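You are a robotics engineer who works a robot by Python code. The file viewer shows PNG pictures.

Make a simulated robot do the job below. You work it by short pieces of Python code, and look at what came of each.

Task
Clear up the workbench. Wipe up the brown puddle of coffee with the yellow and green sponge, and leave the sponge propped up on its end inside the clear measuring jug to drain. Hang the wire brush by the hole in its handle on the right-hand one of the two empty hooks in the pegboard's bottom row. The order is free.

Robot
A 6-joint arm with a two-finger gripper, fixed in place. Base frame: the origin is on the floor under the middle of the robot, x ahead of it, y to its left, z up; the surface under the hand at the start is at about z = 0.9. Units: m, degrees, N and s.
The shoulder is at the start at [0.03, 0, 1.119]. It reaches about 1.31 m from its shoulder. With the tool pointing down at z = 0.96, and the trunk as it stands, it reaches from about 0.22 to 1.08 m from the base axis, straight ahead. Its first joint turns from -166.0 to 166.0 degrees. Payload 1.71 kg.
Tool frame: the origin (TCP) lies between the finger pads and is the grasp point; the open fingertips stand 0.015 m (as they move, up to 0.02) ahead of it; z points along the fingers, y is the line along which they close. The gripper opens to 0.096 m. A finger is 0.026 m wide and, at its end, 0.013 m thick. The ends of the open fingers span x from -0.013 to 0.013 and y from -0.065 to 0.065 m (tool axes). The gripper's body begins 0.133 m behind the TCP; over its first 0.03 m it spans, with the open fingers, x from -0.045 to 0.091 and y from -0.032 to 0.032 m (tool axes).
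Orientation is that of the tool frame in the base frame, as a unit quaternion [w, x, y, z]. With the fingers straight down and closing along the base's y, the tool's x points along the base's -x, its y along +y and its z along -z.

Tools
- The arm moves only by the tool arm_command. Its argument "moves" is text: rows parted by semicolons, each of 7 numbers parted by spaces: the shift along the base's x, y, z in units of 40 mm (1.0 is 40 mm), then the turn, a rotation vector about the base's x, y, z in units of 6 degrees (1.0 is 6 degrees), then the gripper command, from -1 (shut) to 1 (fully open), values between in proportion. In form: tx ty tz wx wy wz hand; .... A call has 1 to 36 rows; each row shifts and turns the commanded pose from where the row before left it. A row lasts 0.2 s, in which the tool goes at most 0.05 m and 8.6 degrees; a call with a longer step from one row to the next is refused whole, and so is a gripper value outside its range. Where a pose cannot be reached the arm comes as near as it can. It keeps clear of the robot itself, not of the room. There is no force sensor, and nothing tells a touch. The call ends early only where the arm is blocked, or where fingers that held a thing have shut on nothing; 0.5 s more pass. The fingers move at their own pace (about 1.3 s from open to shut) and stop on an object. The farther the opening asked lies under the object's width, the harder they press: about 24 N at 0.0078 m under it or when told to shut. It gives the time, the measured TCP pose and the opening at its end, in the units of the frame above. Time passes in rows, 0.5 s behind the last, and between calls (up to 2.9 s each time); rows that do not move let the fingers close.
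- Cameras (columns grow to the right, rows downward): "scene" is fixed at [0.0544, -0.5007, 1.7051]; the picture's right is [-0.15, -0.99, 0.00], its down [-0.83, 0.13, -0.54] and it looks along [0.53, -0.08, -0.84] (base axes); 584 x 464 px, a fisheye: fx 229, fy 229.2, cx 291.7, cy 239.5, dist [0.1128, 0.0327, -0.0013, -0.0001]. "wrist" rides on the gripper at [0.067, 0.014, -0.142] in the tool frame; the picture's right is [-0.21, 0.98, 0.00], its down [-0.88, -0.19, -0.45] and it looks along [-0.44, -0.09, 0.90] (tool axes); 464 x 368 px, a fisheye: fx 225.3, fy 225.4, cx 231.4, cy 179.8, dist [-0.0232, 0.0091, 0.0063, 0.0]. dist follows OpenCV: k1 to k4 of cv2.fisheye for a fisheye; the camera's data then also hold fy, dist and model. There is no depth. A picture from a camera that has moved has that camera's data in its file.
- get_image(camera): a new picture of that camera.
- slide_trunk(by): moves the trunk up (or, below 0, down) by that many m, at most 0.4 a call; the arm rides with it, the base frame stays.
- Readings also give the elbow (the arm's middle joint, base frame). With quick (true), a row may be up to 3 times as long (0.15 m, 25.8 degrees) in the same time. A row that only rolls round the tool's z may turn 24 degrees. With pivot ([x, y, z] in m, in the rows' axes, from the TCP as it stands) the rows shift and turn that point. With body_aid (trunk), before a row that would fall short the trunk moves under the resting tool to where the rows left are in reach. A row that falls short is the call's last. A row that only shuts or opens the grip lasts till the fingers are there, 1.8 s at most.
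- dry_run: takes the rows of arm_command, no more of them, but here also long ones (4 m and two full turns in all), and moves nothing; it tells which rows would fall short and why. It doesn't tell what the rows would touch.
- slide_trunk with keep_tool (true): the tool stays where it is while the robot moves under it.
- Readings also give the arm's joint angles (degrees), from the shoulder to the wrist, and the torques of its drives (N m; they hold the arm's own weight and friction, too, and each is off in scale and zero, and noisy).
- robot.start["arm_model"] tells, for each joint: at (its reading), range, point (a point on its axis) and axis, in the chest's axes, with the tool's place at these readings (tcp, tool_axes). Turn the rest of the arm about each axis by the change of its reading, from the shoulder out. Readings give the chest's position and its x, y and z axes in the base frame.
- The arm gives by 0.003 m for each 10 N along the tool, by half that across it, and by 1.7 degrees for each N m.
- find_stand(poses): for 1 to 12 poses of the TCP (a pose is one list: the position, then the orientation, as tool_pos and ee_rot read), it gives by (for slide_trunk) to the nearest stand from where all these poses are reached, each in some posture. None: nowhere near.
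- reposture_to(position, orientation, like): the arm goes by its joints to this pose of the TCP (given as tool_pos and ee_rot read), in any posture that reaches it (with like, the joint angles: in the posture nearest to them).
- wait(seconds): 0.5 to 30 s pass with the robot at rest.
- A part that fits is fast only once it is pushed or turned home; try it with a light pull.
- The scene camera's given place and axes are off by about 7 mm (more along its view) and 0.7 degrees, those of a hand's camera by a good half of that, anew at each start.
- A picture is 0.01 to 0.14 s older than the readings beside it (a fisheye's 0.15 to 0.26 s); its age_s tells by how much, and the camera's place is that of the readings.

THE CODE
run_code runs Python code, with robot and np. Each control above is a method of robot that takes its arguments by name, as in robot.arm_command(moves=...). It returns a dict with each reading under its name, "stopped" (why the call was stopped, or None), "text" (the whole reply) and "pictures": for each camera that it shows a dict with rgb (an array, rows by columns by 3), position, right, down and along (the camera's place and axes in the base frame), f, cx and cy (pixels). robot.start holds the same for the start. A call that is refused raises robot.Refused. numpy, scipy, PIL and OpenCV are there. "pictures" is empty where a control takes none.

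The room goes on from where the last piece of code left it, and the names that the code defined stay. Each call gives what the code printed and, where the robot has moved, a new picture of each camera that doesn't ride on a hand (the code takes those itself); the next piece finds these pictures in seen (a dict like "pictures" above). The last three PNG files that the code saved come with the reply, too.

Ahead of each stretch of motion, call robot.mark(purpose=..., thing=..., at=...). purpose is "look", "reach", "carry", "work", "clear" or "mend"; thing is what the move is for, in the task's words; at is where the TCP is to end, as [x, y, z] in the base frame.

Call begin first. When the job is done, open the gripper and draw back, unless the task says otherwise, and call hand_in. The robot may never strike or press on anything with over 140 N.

Request:
begin()

```text
The code runs in /workdir/runs/start0.
clock: 0.0
tool_pos: [0.5021, -0.2029, 1.6057]
ee_rot: [0.0, -0.001, 1.0, -0.001]
finger_gap: 0.0959
joint angles: [24.6, -0.2, 0.0, 57.5, 0.3, 89.2, -24.6]
joint torques: [0.79, -15.54, -0.39, -15.86, -0.09, 0.03, -0.05]
elbow: [0.0282, 0.0007, 1.6175]
trunk travel left (down, up): [-0.286, 0.104]
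chest position: [0.0168, -0.0004, 1.1173]
chest axes: [[0.9999, 0.0, -0.0156], [0.0, 1.0, 0.0], [0.0156, 0.0, 0.9999]]
at 0 s; pictures: scene
```

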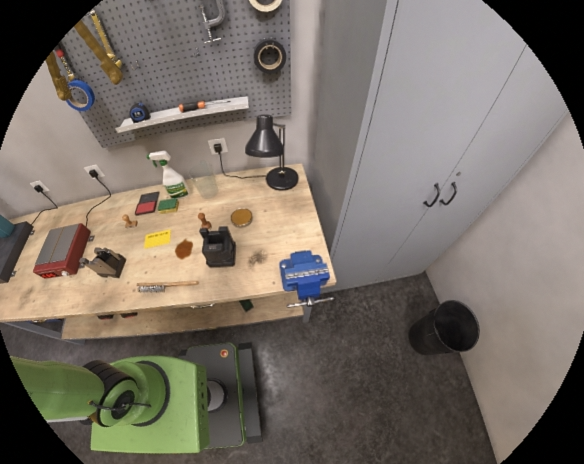

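```python
import cv2, os
from PIL import Image
print(robot.start.keys())
print(robot.start['arm_model'])
s=robot.get_image(camera='scene'); w=robot.get_image(camera='wrist')
print(s['text']); print(w['text'])
for k,v in s['pictures']['scene'].items():
    if k!='rgb': print(k,v)
for k,v in w['pictures']['wrist'].items():
    if k!='rgb': print(k,v)
S0=s['pictures']['scene']; W0=w['pictures']['wrist']
def save(pic,name,box=None,sc=3):
    a=pic['rgb'] if isinstance(pic,dict) else pic
    a=np.asarray(a).astype(np.uint8)
    if box: a=a[box[1]:box[3],box[0]:box[2]]
    a=cv2.resize(a,None,fx=sc,fy=sc,interpolation=cv2.INTER_CUBIC)
    Image.fromarray(a).save(name)
save(S0,'a.png',(0,130,340,340),4)
save(S0,'b.png',(20,0,320,170),4)
save(W0,'c.png',None,2.5)
```

```text
dict_keys(['stopped', 'text', 'clock', 'tool_pos', 'ee_rot', 'finger_gap', 'joint angles', 'joint torques', 'elbow', 'trunk travel left (down, up)', 'chest position', 'chest axes', 'pictures', 'arm_model'])
{'at': [24.63, -0.23, 0.0, 57.53, 0.3, 89.22, -24.62], 'range': [[-164.0, 164.0], [-52.0, 84.0], [0.0, 0.0], [28.0, 167.0], [-164.0, 164.0], [-115.0, 115.0], [-172.0, 172.0]], 'point': [[0.0153, 0.0, -0.1774], [0.0125, 0.0, 0.0006], [0.0097, 0.0002, 0.1503], [0.0029, 0.0008, 0.4997], [0.3524, -0.1612, 0.7526], [0.4433, -0.2029, 0.754], [0.4453, -0.2029, 0.6891]], 'axis': [[0.0156, 0.0, -0.9999], [0.0, 0.0, 0.0], [0.0, 0.0, 0.0], [0.0, 0.0, 0.0], [0.9089, -0.4168, 0.0142], [0.4166, 0.909, 0.0117], [0.0301, -0.001, -0.9996]], 'slides': [False, False, False, False, False, False, False], 'tcp': [0.4509, -0.2031, 0.5021], 'tool_axes': [[-0.9996, 0.0002, -0.0301], [0.0002, 1.0, -0.0009], [0.0301, -0.001, -0.9996]]}
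taken
taken
position [ 0.0544 -0.5007  1.7051]
right [-0.1517 -0.9884  0.    ]
down [-0.8324  0.1278 -0.5392]
along [ 0.5329 -0.0818 -0.8422]
f 229.0
cx 291.7
cy 239.5
fy 229.2
dist [ 1.128e-01  3.270e-02 -1.300e-03 -1.000e-04]
model fisheye
age_s 0.2
position [ 0.434  -0.1888  1.7474]
right [ 0.2087  0.978  -0.0014]
down [ 0.877  -0.1866  0.4429]
along [ 0.4329 -0.0937 -0.8966]
f 225.3
cx 231.4
cy 179.8
fy 225.4
dist [-0.0232  0.0091  0.0063  0.    ]
model fisheye
age_s 0.221
at 0 s; pictures: a.png, b.png, c.png
```

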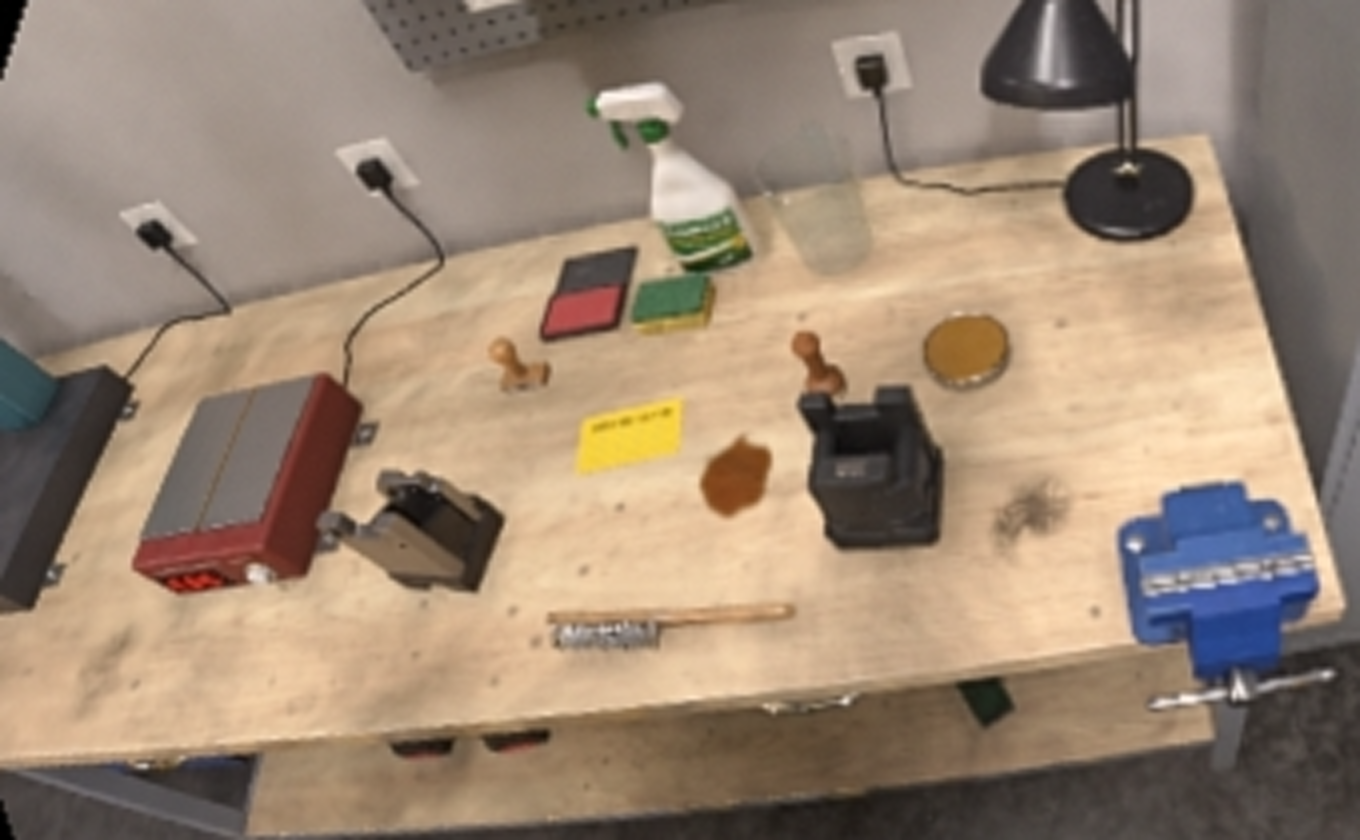

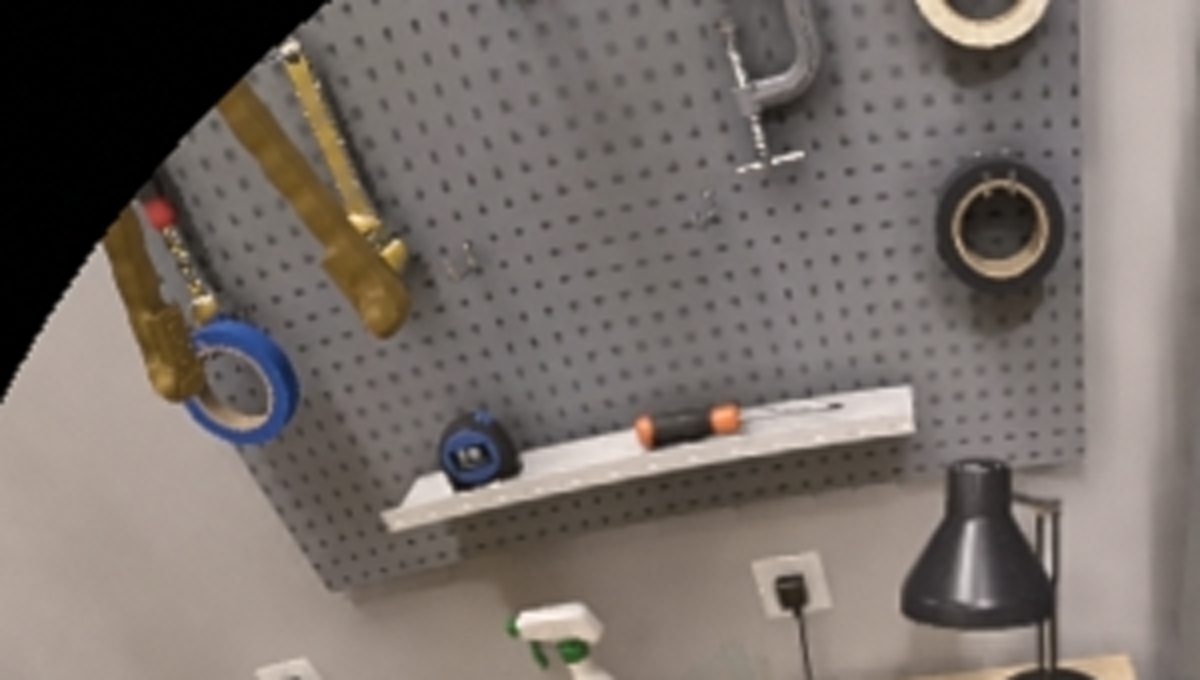

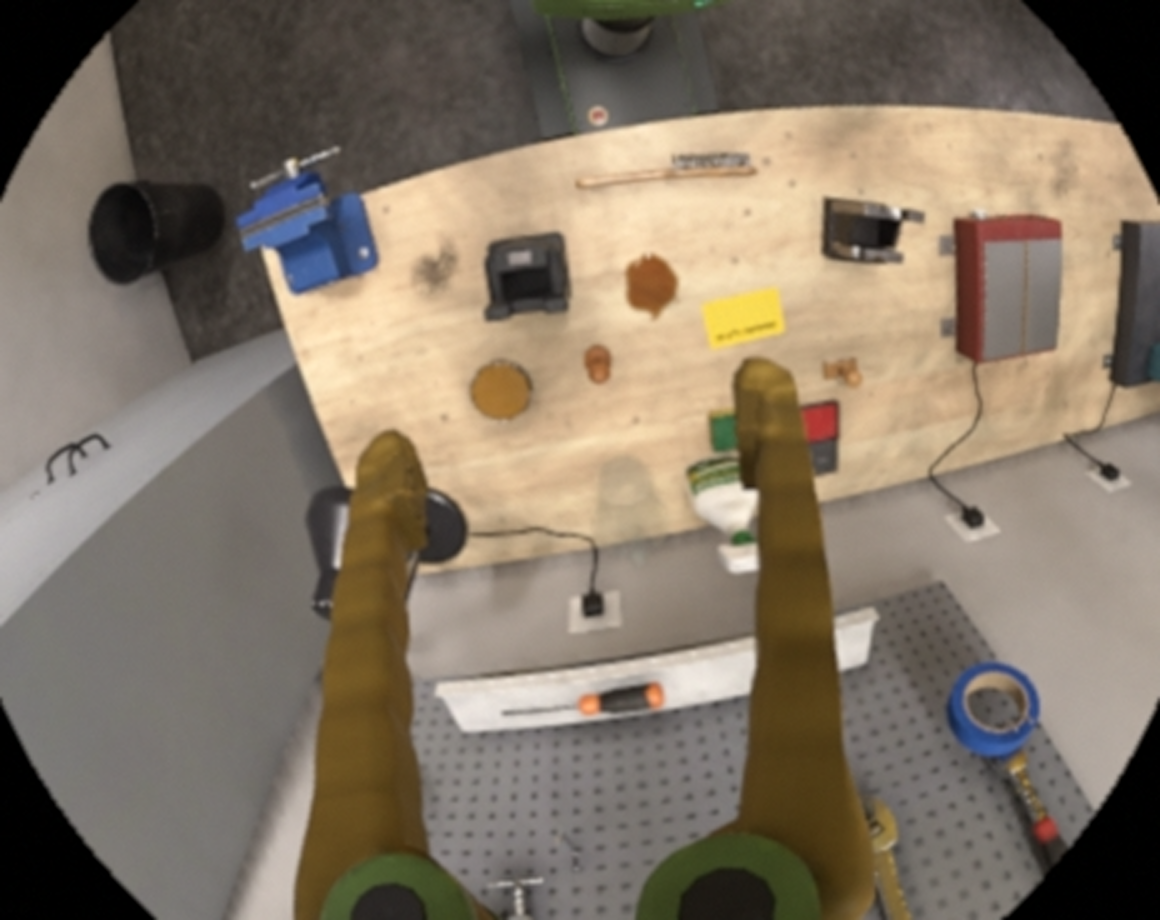

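```python
from scipy.spatial.transform import Rotation as Rot
def ray(p,u,v):
    x=(u-p['cx'])/p['f']; y=(v-p['cy'])/p['fy']
    rd=np.hypot(x,y); k=p['dist']; th=rd
    for _ in range(30):
        f=th*(1+k[0]*th**2+k[1]*th**4+k[2]*th**6+k[3]*th**8)-rd
        df=1+3*k[0]*th**2+5*k[1]*th**4+7*k[2]*th**6+9*k[3]*th**8
        th-=f/df
    s=np.sin(th)/max(rd,1e-9)
    d=np.array(p['right'])*x*s+np.array(p['down'])*y*s+np.array(p['along'])*np.cos(th)
    return d/np.linalg.norm(d)
def proj(p,P):
    P=np.asarray(P,float); d=P-np.array(p['position'])
    x=d@np.array(p['right']); y=d@np.array(p['down']); z=d@np.array(p['along'])
    r=np.hypot(x,y); th=np.arctan2(r,z); k=p['dist']
    td=th*(1+k[0]*th**2+k[1]*th**4+k[2]*th**6+k[3]*th**8)
    s=td/np.maximum(r,1e-12)
    return np.stack([p['cx']+p['f']*x*s,p['cy']+p['fy']*y*s],-1)
def onplane(p,u,v,z=0.9,ax=2):
    d=ray(p,u,v); o=np.array(p['position']); return o+d*(z-o[ax])/d[ax]
def tri(obs):
    A=np.zeros((3,3)); b=np.zeros(3)
    for p,u,v in obs:
        d=ray(p,u,v); M=np.eye(3)-np.outer(d,d); A+=M; b+=M@np.array(p['position'])
    X=np.linalg.solve(A,b)
    return X,[np.round(proj(p,X)-[u,v],2) for p,u,v in obs]
def snap(cam,n=8):
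    ps=[robot.get_image(camera=cam)['pictures'][cam] for _ in range(n)]
    p=dict(ps[-1]); p['rgb']=np.mean([q['rgb'] for q in ps],0); return p
def ortho(p,o,eu,ev,nu,nv,res):
    U,V=np.meshgrid(np.arange(nu)*res,np.arange(nv)*res)
    P=np.array(o)+U[...,None]*np.array(eu)+V[...,None]*np.array(ev)
    uv=proj(p,P).astype(np.float32)
    return np.clip(cv2.remap(np.asarray(p['rgb'],np.float32),uv[...,0],uv[...,1],cv2.INTER_CUBIC),0,255).astype(np.uint8)
def topview(p,x0,x1,y0,y1,z,res=0.001,grid=0.05):
    a=ortho(p,[x1,y1,z],[0,-1,0],[-1,0,0],int((y1-y0)/res),int((x1-x0)/res),res).copy()
    if grid:
        for x in np.arange(np.ceil(x0/grid)*grid,x1,grid):
            r=int(round((x1-x)/res)); cv2.line(a,(0,r),(12,r),(0,0,255),1); cv2.putText(a,'%.2f'%x,(14,r+4),0,0.4,(0,0,255),1)
            for y in np.arange(np.ceil(y0/grid)*grid,y1,grid):
                cv2.circle(a,(int(round((y1-y)/res)),r),1,(0,0,255),-1)
        for y in np.arange(np.ceil(y0/grid)*grid,y1,grid):
            c=int(round((y1-y)/res)); cv2.putText(a,'%.2f'%y,(c-18,12),0,0.4,(0,0,255),1)
    return a
def crop(p,name,box,sc=8,pts=None,tick=10,gain=None):
    a=np.asarray(p['rgb'],np.float32)[box[1]:box[3],box[0]:box[2]]
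    if gain: a=(a-a.mean())*gain+128
    a=np.clip(cv2.resize(a,None,fx=sc,fy=sc,interpolation=cv2.INTER_CUBIC),0,255).astype(np.uint8).copy()
    for u in range(-(-box[0]//tick)*tick,box[2],tick):
        c=int((u-box[0]+.5)*sc); cv2.line(a,(c,0),(c,8),(255,0,0),1); cv2.putText(a,str(u),(c-12,20),0,0.4,(255,0,0),1)
    for v in range(-(-box[1]//tick)*tick,box[3],tick):
        r=int((v-box[1]+.5)*sc); cv2.line(a,(0,r),(8,r),(255,0,0),1); cv2.putText(a,str(v),(10,r+4),0,0.4,(255,0,0),1)
    if pts is not None:
        for q in np.atleast_2d(proj(p,pts)):
            cv2.circle(a,(int((q[0]-box[0]+.5)*sc),int((q[1]-box[1]+.5)*sc)),2,(255,0,255),-1)
    if name: Image.fromarray(a).save(name)
    return a
S0=snap('scene'); W0=snap('wrist')
print(np.std(np.asarray(s['pictures']['scene']['rgb'],float)-S0['rgb']))
Image.fromarray(topview(S0,0.3,1.05,-0.7,0.4,0.9)).save('a.png')
Image.fromarray(topview(W0,0.3,1.05,-0.7,0.4,0.9)).save('b.png')
```

```text
0.7912958354361643
at 0 s; pictures: a.png, b.png
```

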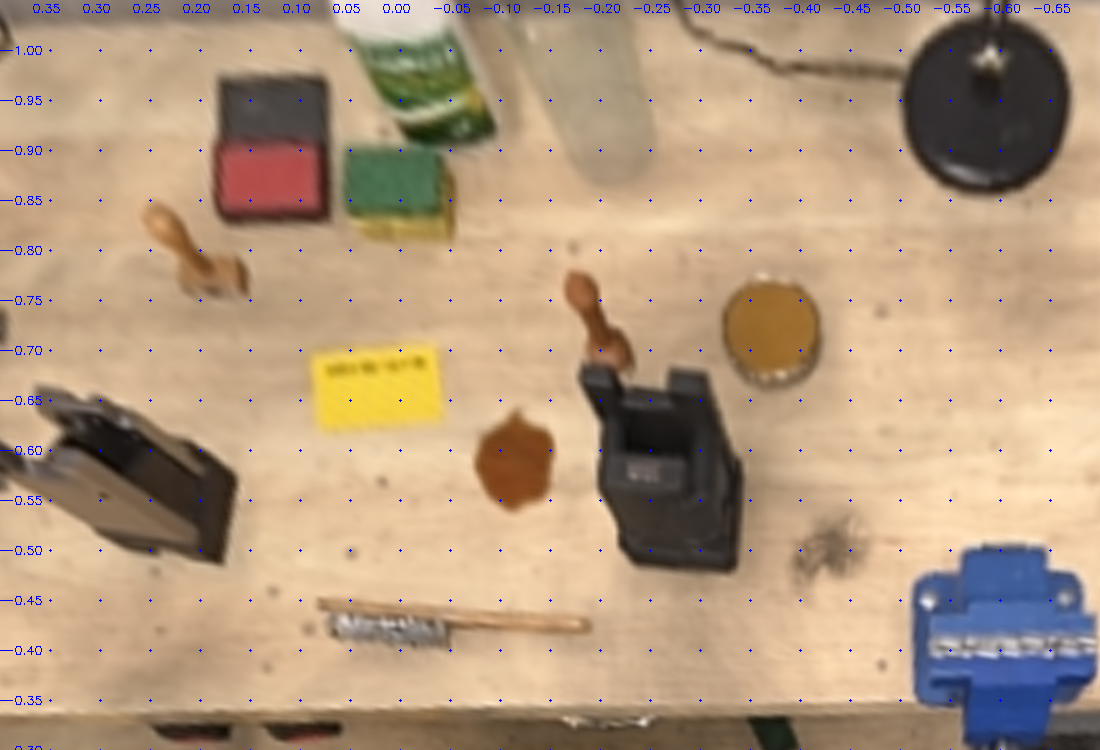

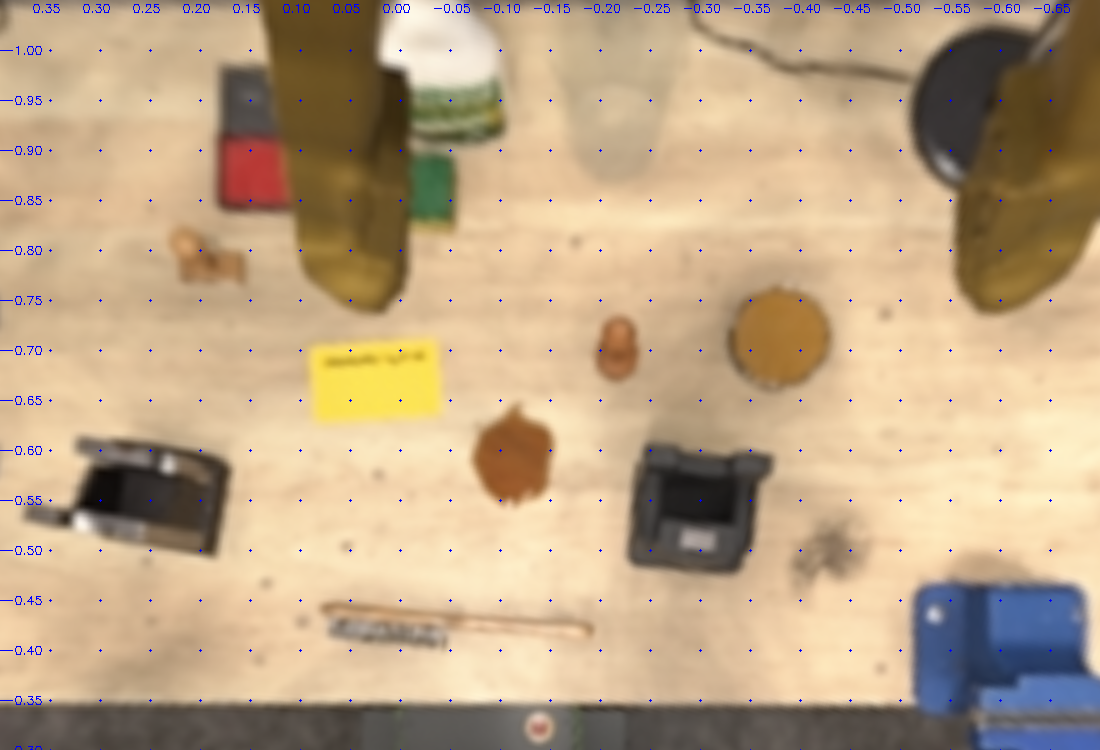

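```python
a=crop(S0,None,(180,35,215,70),14,gain=2); b=crop(W0,None,(212,320,247,355),14,gain=2)
Image.fromarray(np.hstack([a,b])).save('a.png')
a=crop(S0,None,(175,150,230,205),11,gain=2.5); b=crop(W0,None,(225,175,280,230),11,gain=2.5)
Image.fromarray(np.hstack([a,b])).save('b.png')
a=crop(S0,None,(130,270,210,300),14); b=crop(W0,None,(226,54,306,84),14)
Image.fromarray(np.vstack([a,b])).save('c.png')
# wall socket
print(tri([(S0,872/4-.5,130+70/4-.5),(W0,593/2.5-.5,604/2.5-.5)]))
print(tri([(S0,20+332/4-.5,590/4-.5),(W0,942/2.5-.5,582/2.5-.5)]))
print('shelf',tri([(S0,20+914/4-.5,430/4-.5),(W0,437/2.5-.5,685/2.5-.5)]),tri([(S0,20+910/4-.5,388/4-.5),(W0,463/2.5-.5,731/2.5-.5)]))
print('clamp',tri([(S0,20+770/4-.5,162/4-.5),(W0,515/2.5-.5,882/2.5-.5)]))
```

```text
(array([ 1.02372968, -0.29306446,  1.0776554 ]), [array([ 0.26, -0.36]), array([ 0.29, -0.44])])
(array([1.04678177, 0.26246919, 1.18122995]), [array([ 0.7, -0.5]), array([ 0.7 , -0.77])])
shelf (array([ 0.91803775, -0.46883145,  1.30846909]), [array([ 0.45, -0.94]), array([ 0.6 , -1.04])]) (array([ 1.01017667, -0.46731219,  1.31266049]), [array([ 0.48, -1.14]), array([ 0.66, -1.23])])
clamp (array([ 0.99300987, -0.37399745,  1.5387814 ]), [array([ 0.24, -1.22]), array([ 0.51, -1.33])])
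at 0 s; pictures: a.png, b.png, c.png
```

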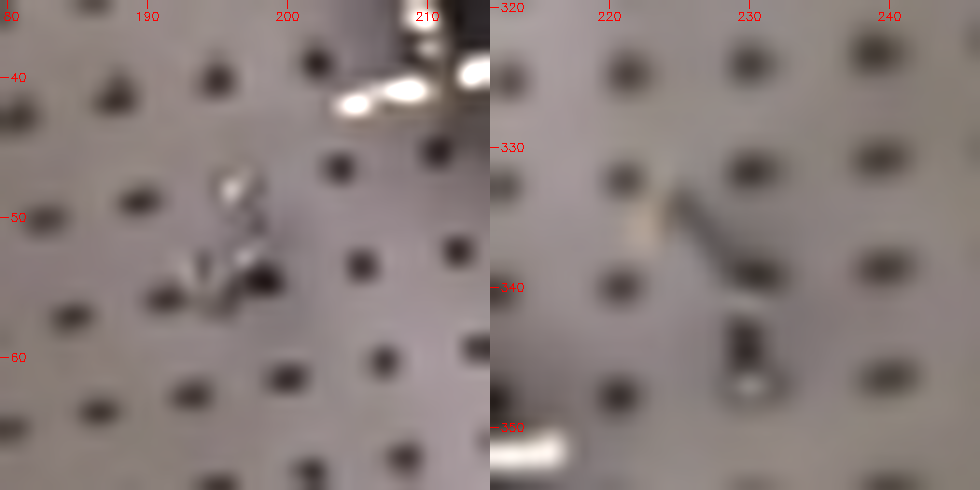

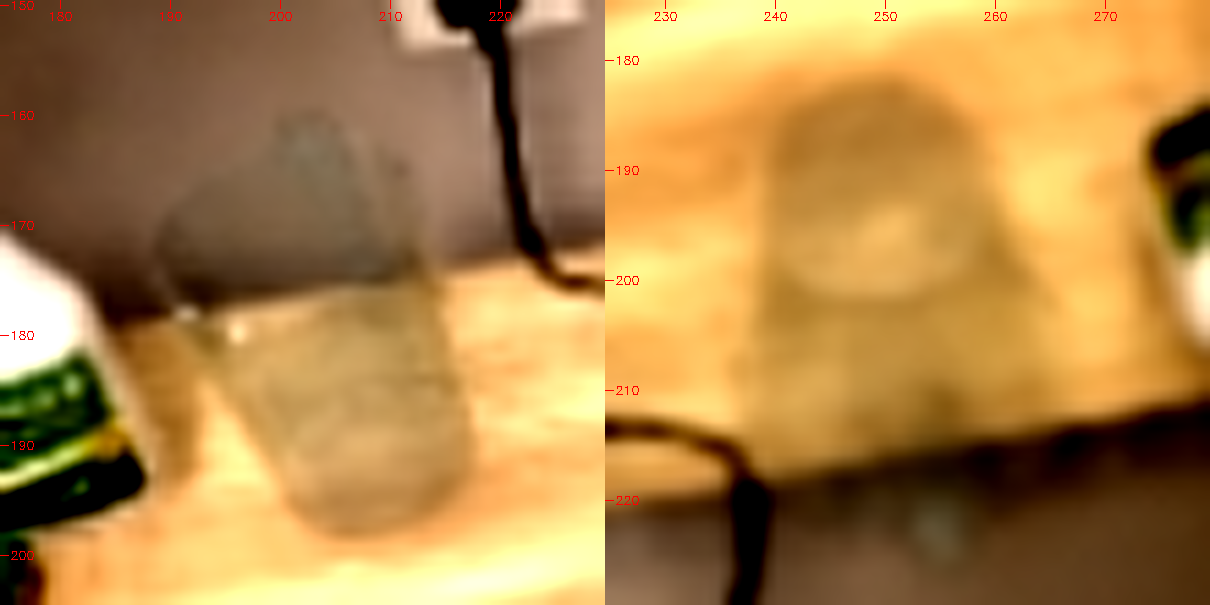

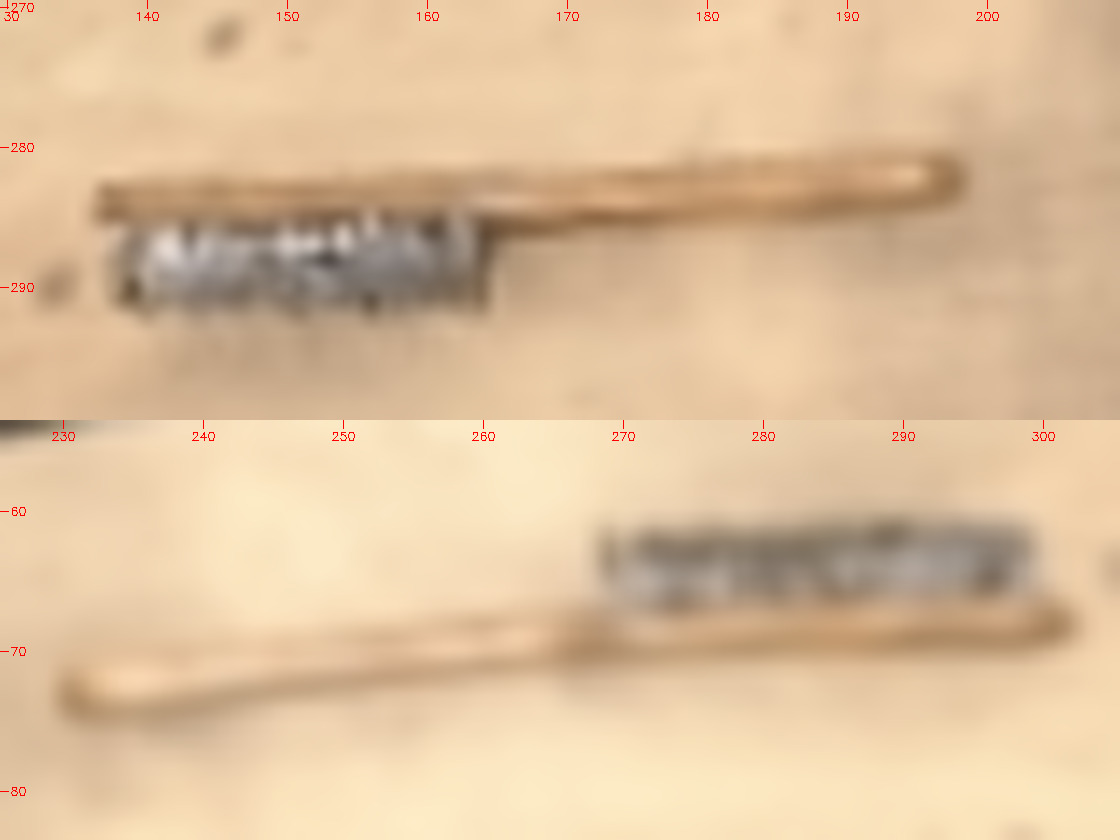

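```python
def frontview(p,y0,y1,z0,z1,x,res=0.001,grid=0.05):
    a=ortho(p,[x,y1,z1],[0,-1,0],[0,0,-1],int((y1-y0)/res),int((z1-z0)/res),res).copy()
    for z in np.arange(np.ceil(z0/grid)*grid,z1,grid):
        r=int(round((z1-z)/res)); cv2.line(a,(0,r),(12,r),(255,0,0),1); cv2.putText(a,'%.2f'%z,(14,r+4),0,0.4,(255,0,0),1)
    for y in np.arange(np.ceil(y0/grid)*grid,y1,grid):
        c=int(round((y1-y)/res)); cv2.line(a,(c,14),(c,24),(255,0,0),1); cv2.putText(a,'%.2f'%y,(c-18,12),0,0.4,(255,0,0),1)
    return a
print('hook top',tri([(S0,196,48),(W0,230,347)]))
print('hook root',tri([(S0,197,53),(W0,230,341)]))
print('hook tip',tri([(S0,193.3,53.5),(W0,222.5,336.5)]))
print('hook bend',tri([(S0,194.7,56.3),(W0,224.3,333)]))
Image.fromarray(frontview(S0,-0.7,0.3,1.1,1.8,1.025)).save('a.png')
Image.fromarray(frontview(W0,-0.7,0.3,1.1,1.8,1.025)).save('b.png')
```

```text
hook top (array([ 1.00535113, -0.31288126,  1.51952779]), [array([ 0.34, -1.61]), array([ 0.7 , -1.82])])
hook root (array([ 1.00343812, -0.31259729,  1.50238837]), [array([ 0.35, -1.46]), array([ 0.67, -1.66])])
hook tip (array([ 0.93254504, -0.31471812,  1.51838534]), [array([ 0.4 , -1.65]), array([ 0.81, -1.93])])
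hook bend (array([ 0.94415551, -0.31393866,  1.50494452]), [array([ 0.31, -1.17]), array([ 0.59, -1.36])])
at 0 s; pictures: a.png, b.png
```

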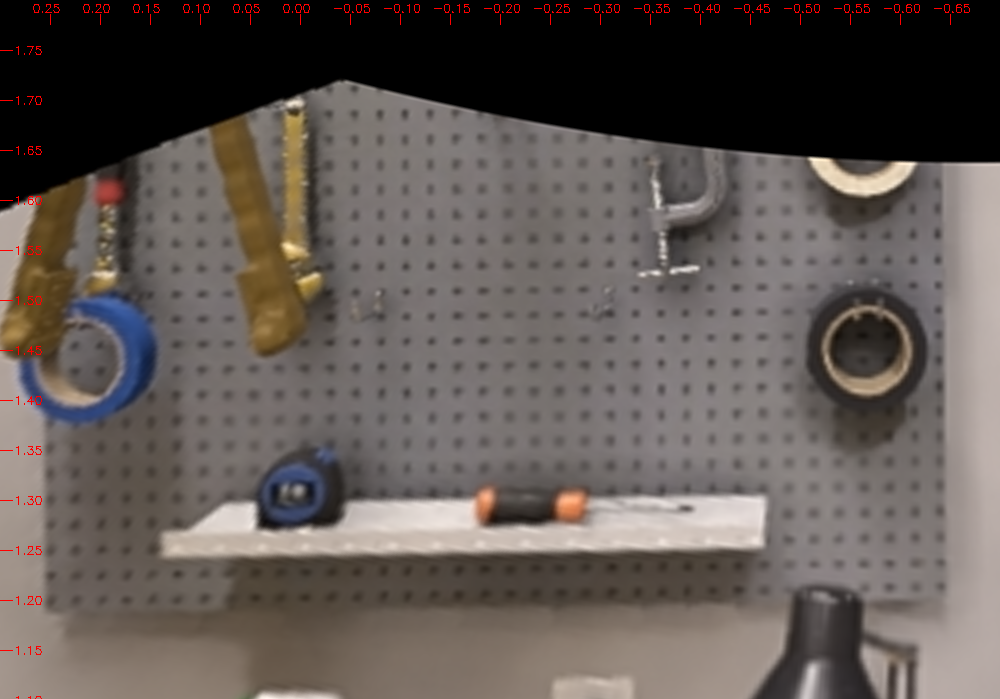

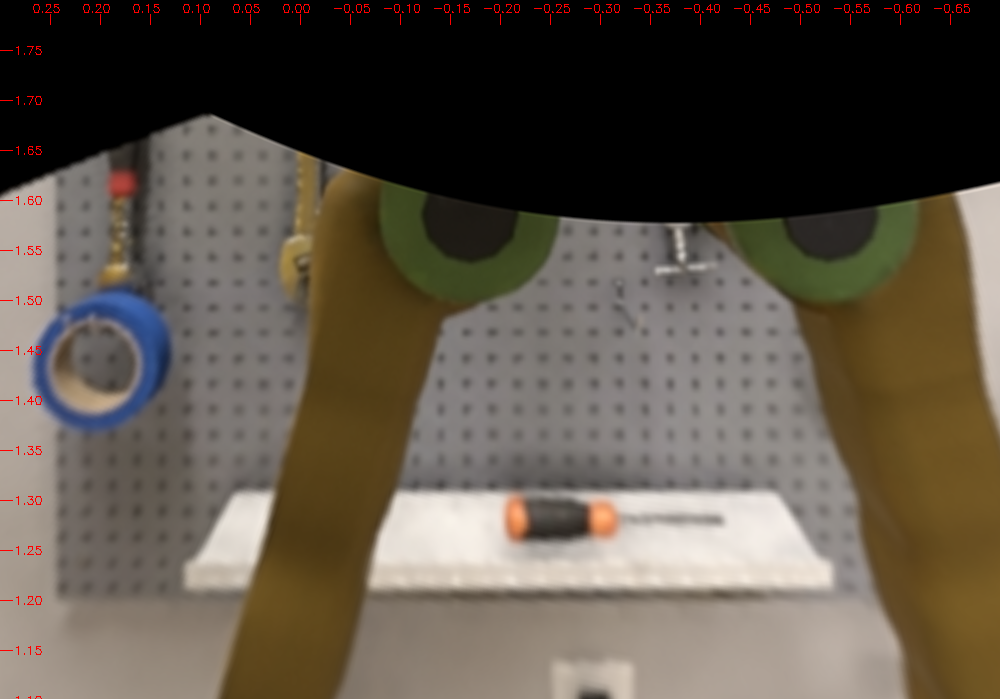

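```python
S0=snap('scene',24); W0=snap('wrist',24)
crop(S0,'a.png',(95,85,295,160),7,gain=1.8)
crop(W0,'b.png',(160,225,390,305),6,gain=1.5)
crop(S0,'c.png',(90,0,300,100),6,gain=1.8)
```

```text
at 0 s; pictures: a.png, b.png, c.png
```

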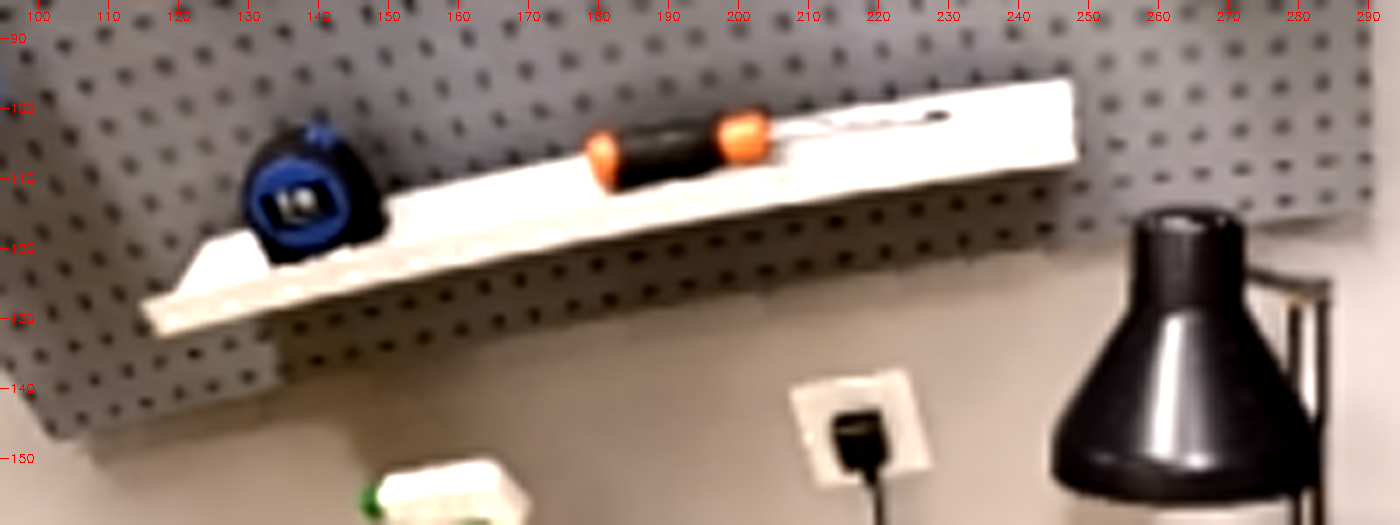

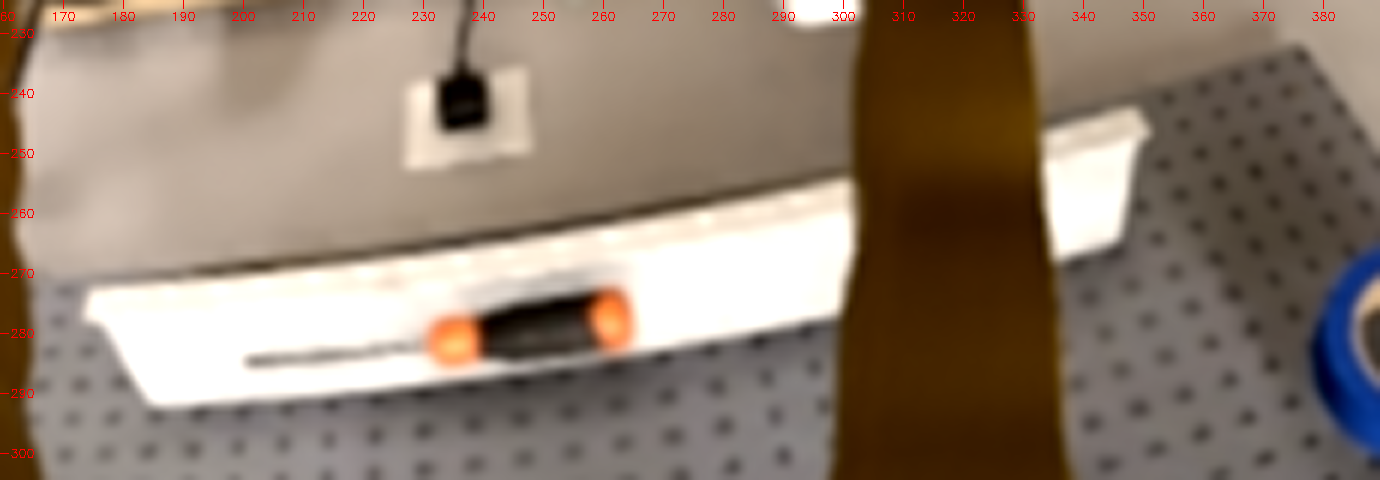

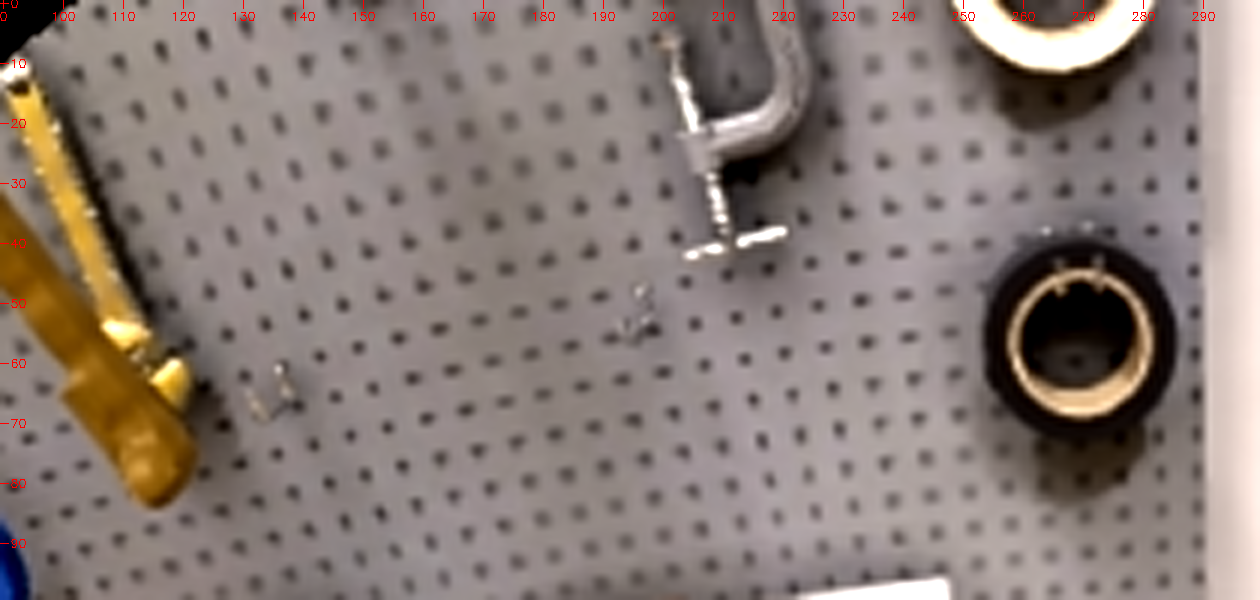

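```python
crop(S0,'a.png',(130,145,225,220),12)
crop(W0,'b.png',(230,150,345,235),10)
print('bottle head',tri([(S0,165,153),(W0,290,225)]))
print('shelf LF',tri([(S0,115,127.5),(W0,351,246.5)]),'LB',tri([(S0,124,119),(W0,346,264.5)]))
print('brush ends',tri([(S0,198,282),(W0,229.6,73)]),tri([(S0,136.3,284),(W0,302,68)]))
print('stamp tops',tri([(S0,502/4-.5,130+350/4-.5),(W0,853/2.5-.5,379/2.5-.5)]),tri([(S0,805/4-.5,130+345/4-.5),(W0,599/2.5-.5,371/2.5-.5)]))
print('holder tops',tri([(S0,335/4-.5,130+523/4-.5),(W0,918/2.5-.5,216/2.5-.5)]),tri([(S0,815/4-.5,130+402/4-.5),(W0,556/2.5-.5,305/2.5-.5)]))
```

```text
bottle head (array([ 0.91992907, -0.08876253,  1.15997204]), [array([ 0.84, -0.97]), array([ 0.95, -1.33])])
shelf LF (array([0.93234039, 0.07097665, 1.31267651]), [array([ 0.64, -0.59]), array([ 0.72, -0.91])]) LB (array([1.03266899, 0.07433657, 1.29714024]), [array([ 0.79, -0.89]), array([ 0.9 , -1.26])])
brush ends (array([ 0.41890147, -0.19393827,  0.91311553]), [array([-0.18,  0.18]), array([-0.16,  0.19])]) (array([0.44156717, 0.0753899 , 0.9105536 ]), [array([0.03, 0.  ]), array([ 0.02, -0.03])])
stamp tops (array([0.78556928, 0.19396825, 0.94349918]), [array([ 0.46, -0.28]), array([ 0.41, -0.44])]) (array([ 0.68371193, -0.21482235,  0.98521282]), [array([ 0.12, -0.09]), array([ 0.11, -0.14])])
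holder tops (array([0.52323593, 0.28880763, 1.00994305]), [array([-0.49,  0.24]), array([-0.4 ,  0.33])]) (array([ 0.56826516, -0.24953295,  1.03603543]), [array([-0.01,  0.03]), array([-0.02,  0.02])])
at 0 s; pictures: a.png, b.png
```

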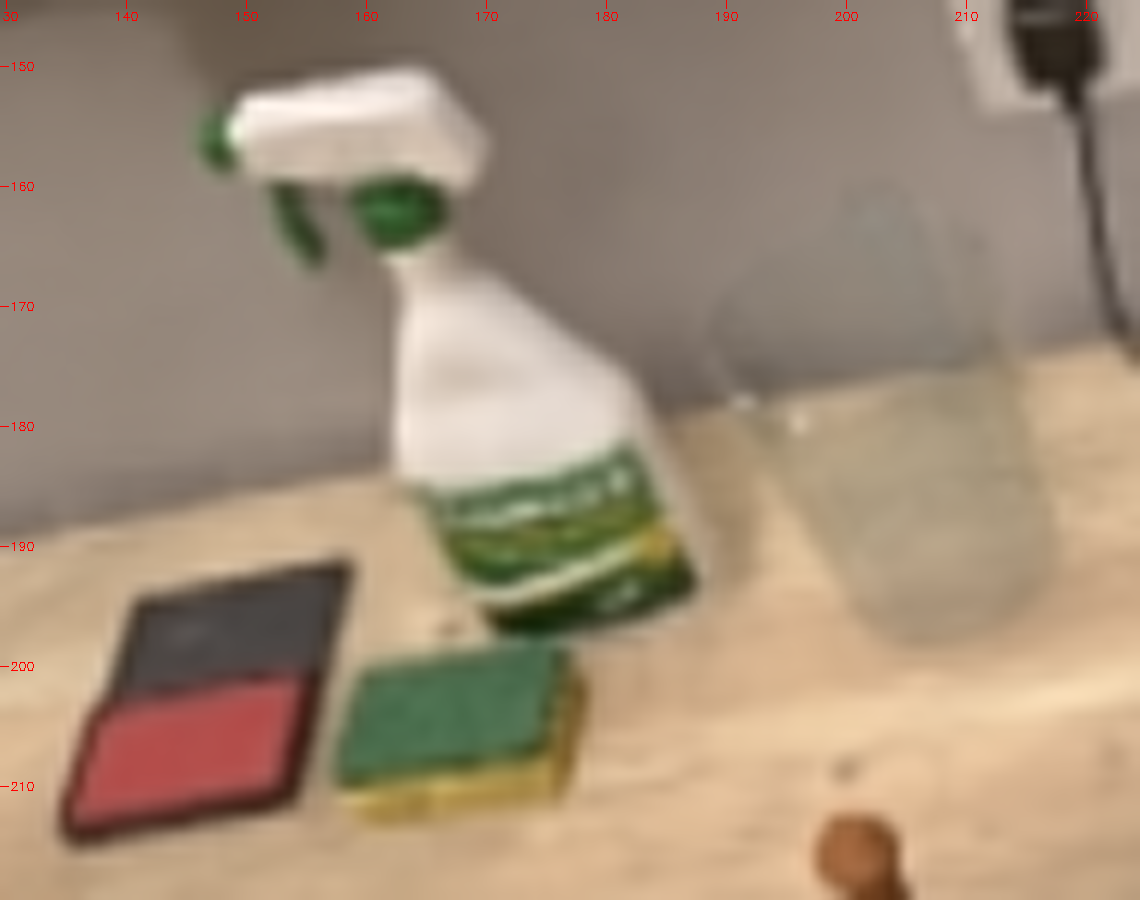

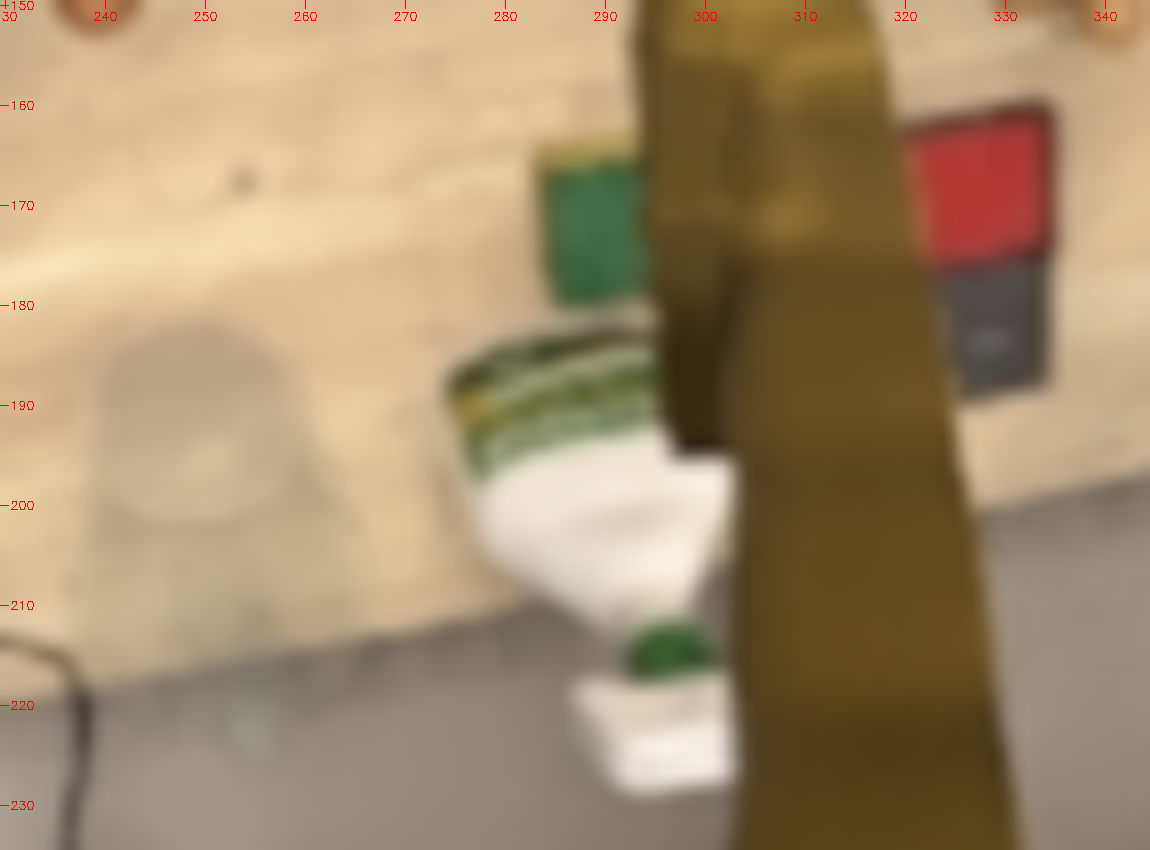

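```python
from scipy.spatial.transform import Slerp, RotationSpline
from scipy.interpolate import PchipInterpolator
def q2R(q): return Rot.from_quat([q[1],q[2],q[3],q[0]])
def R2q(R): q=R.as_quat(); return [q[3],q[0],q[1],q[2]]
def Rzy(z,y):
    z=np.array(z,float); z/=np.linalg.norm(z); y=np.array(y,float); y-=z*(y@z); y/=np.linalg.norm(y)
    return Rot.from_matrix(np.stack([np.cross(y,z),y,z],1))
def rv(ax,deg): return Rot.from_rotvec(np.array(ax,float)/np.linalg.norm(ax)*np.radians(deg))
def g_of(gap): return float(np.clip(gap/0.096*2-1,-1,1))
ST=dict(p=np.array(robot.start['tool_pos']),R=q2R(robot.start['ee_rot']),g=1.0)
LAST=robot.start
def plan(wps,v=0.04,w=7.0,start=None,ramp=2.0):
    st=start or ST
    P=[st['p']]+[np.array(x[0],float) for x in wps]
    Rs=[st['R']]; G=[st['g']]
    for x in wps:
        Rs.append(x[1] if len(x)>1 and x[1] is not None else Rs[-1]); G.append(x[2] if len(x)>2 and x[2] is not None else G[-1])
    c=[max(np.linalg.norm(P[i+1]-P[i])/v,np.degrees((Rs[i+1]*Rs[i].inv()).magnitude())/w,1e-3) for i in range(len(wps))]
    t=np.r_[0,np.cumsum(c)]
    fp=PchipInterpolator(t,np.array(P)); fr=Slerp(t,Rot.concatenate(Rs))
    tt=np.linspace(0,t[-1],2000); pp=fp(tt); rr=fr(tt)
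    ds=np.maximum(np.linalg.norm(np.diff(pp,axis=0),axis=1)/v,np.degrees((rr[1:]*rr[:-1].inv()).magnitude())/w)+1e-9
    S=np.r_[0,np.cumsum(ds)]
    n=1
    while True:
        k=np.arange(n)+.5; prof=np.minimum(1,np.minimum(k,n-k)/ramp+0.15)
        if prof.sum()>=S[-1]: break
        n+=1
    sk=np.r_[0,np.cumsum(prof)]/prof.sum()*S[-1]
    tk=np.clip(np.interp(sk,S,tt),0,t[-1])
    return [(fp(a),fr(a),float(np.interp(a,t,G))) for a in tk[1:]]
def rows_of(poses,start=None):
    st=start or ST; p=st['p']; R=st['R']; out=[]
    for q,Q,g in poses:
        d=(q-p)/0.04; r=np.degrees((Q*R.inv()).as_rotvec())/6
        out.append(' '.join('%.5f'%x for x in [*d,*r,g])); p=q; R=Q
    return '; '.join(out)
def show(r):
    R=q2R(r['ee_rot'])
    print('t',r['clock'],'stop',r['stopped'],'pos',r['tool_pos'],'err mm',np.round((np.array(r['tool_pos'])-ST['p'])*1000,1),'rot err',np.round(np.degrees((R*ST['R'].inv()).as_rotvec()),2),'gap',r['finger_gap'])
    print('  q',r['joint angles'],'tau',r['joint torques'],'elbow',r['elbow'],'chest',r['chest position'])
def run(poses):
    global LAST
    assert len(poses)<=36,len(poses)
    r=robot.arm_command(moves=rows_of(poses)); LAST=r
    ST.update(p=np.array(poses[-1][0]),R=poses[-1][1],g=poses[-1][2]); show(r)
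    if r['stopped']: print(r['text'])
    return r
def dry(poses): 
    r=robot.dry_run(moves=rows_of(poses)); print(r['text']); return r
VIEWS={'W0':W0}; W0['tp']=np.array(robot.start['tool_pos']); W0['tR']=q2R(robot.start['ee_rot'])
def wsnap(name,n=10):
    p=snap('wrist',n); p['tp']=np.array(LAST['tool_pos']); p['tR']=q2R(LAST['ee_rot']); p['gap']=LAST['finger_gap']; VIEWS[name]=p; return p
for u,v in [(159.5,200.2),(176.8,198),(174.7,207.3),(157.2,210)]: print(np.round(onplane(S0,u,v,0.93),4))
for u,v in [(159.5,213.4),(176.3,211),(178.4,202)]: print(np.round(onplane(S0,u,v,0.90),4))
for u,v in [(283.5,167),(285,180.3)]: print(np.round(onplane(W0,u,v,0.93),4))
A=50
Rs_=Rzy([0,-np.sin(np.radians(A)),-np.cos(np.radians(A))],[-1,0,0])
print(Rs_.as_matrix())
path1=plan([([0.74,-0.04,1.22],Slerp([0,1],Rot.concatenate([ST['R'],Rs_]))(0.65),1.0),([0.84,0.065,1.0],Rs_,g_of(0.09))])
print(len(path1)); dry(path1)
for i,x in enumerate(path1): print(i,np.round(x[0],3),np.round(x[1].as_matrix()[:,2],2))
```

```text
[0.8719 0.0351 0.93  ]
[ 0.8676 -0.0579  0.93  ]
[ 0.8074 -0.0564  0.93  ]
[0.8078 0.0344 0.93  ]
[0.8117 0.0375 0.9   ]
[ 0.8103 -0.0516  0.9   ]
[ 0.8689 -0.054   0.9   ]
[ 0.8161 -0.0577  0.93  ]
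[ 0.877 -0.058  0.93 ]
[[ 0.         -1.          0.        ]
 [-0.64278761  0.         -0.76604444]
 [ 0.76604444  0.         -0.64278761]]
21
every row is in reach
0 [ 0.511 -0.198  1.594] [-0.01 -0.02 -1.  ]
1 [ 0.53  -0.188  1.567] [-0.04 -0.05 -1.  ]
2 [ 0.55  -0.176  1.538] [-0.07 -0.09 -0.99]
3 [ 0.57  -0.164  1.508] [-0.1  -0.13 -0.99]
4 [ 0.59  -0.152  1.478] [-0.12 -0.17 -0.98]
5 [ 0.61  -0.139  1.448] [-0.14 -0.21 -0.97]
6 [ 0.629 -0.126  1.417] [-0.16 -0.26 -0.95]
7 [ 0.647 -0.113  1.387] [-0.17 -0.3  -0.94]
8 [ 0.665 -0.1    1.356] [-0.18 -0.35 -0.92]
9 [ 0.683 -0.087  1.325] [-0.18 -0.4  -0.9 ]
10 [ 0.7   -0.073  1.294] [-0.18 -0.44 -0.88]
11 [ 0.717 -0.059  1.263] [-0.18 -0.48 -0.86]
12 [ 0.734 -0.045  1.232] [-0.17 -0.53 -0.83]
13 [ 0.75  -0.031  1.2  ] [-0.16 -0.57 -0.81]
14 [ 0.766 -0.017  1.169] [-0.14 -0.61 -0.78]
15 [ 0.781 -0.002  1.137] [-0.12 -0.64 -0.76]
16 [0.795 0.013 1.105] [-0.1  -0.68 -0.73]
17 [0.809 0.029 1.074] [-0.07 -0.71 -0.7 ]
18 [0.823 0.044 1.042] [-0.04 -0.73 -0.68]
19 [0.835 0.059 1.013] [-0.01 -0.76 -0.65]
20 [0.84  0.065 1.   ] [ 0.   -0.77 -0.64]
at 0 s; pictures: scene
```

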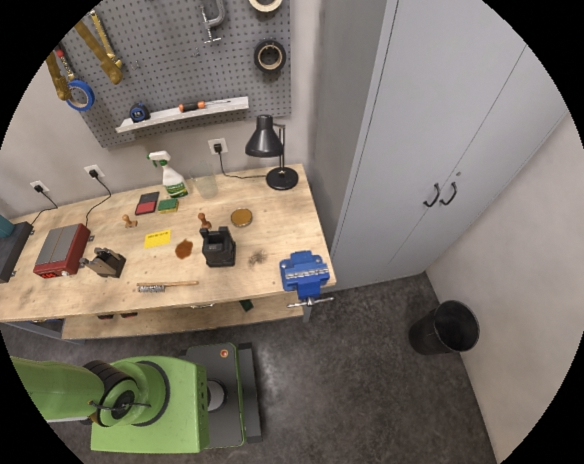

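```python
robot.mark(purpose='reach',thing='yellow and green sponge',at=[0.843,0.016,0.92])
R_mid=path1[13][1]
r=run(plan([(path1[13][0],R_mid,1.0)]))
W1=wsnap('W1'); S1=snap('scene')
save(W1,'a.png',None,3)
```

```text
t 4.2 stop None pos [0.7473, -0.0319, 1.1994] err mm [-2.8 -0.9 -0.9] rot err [ 0.22  0.22 -0.31] gap 0.0959
  q [-8.6, 24.9, 0.0, 109.6, -33.4, 103.4, -54.1] tau [0.29, -32.2, -0.47, -16.86, -0.66, 0.21, 0.0] elbow [0.2379, 0.0314, 1.57] chest [0.0169, -0.0004, 1.1173]
at 4 s; pictures: scene, a.png
```

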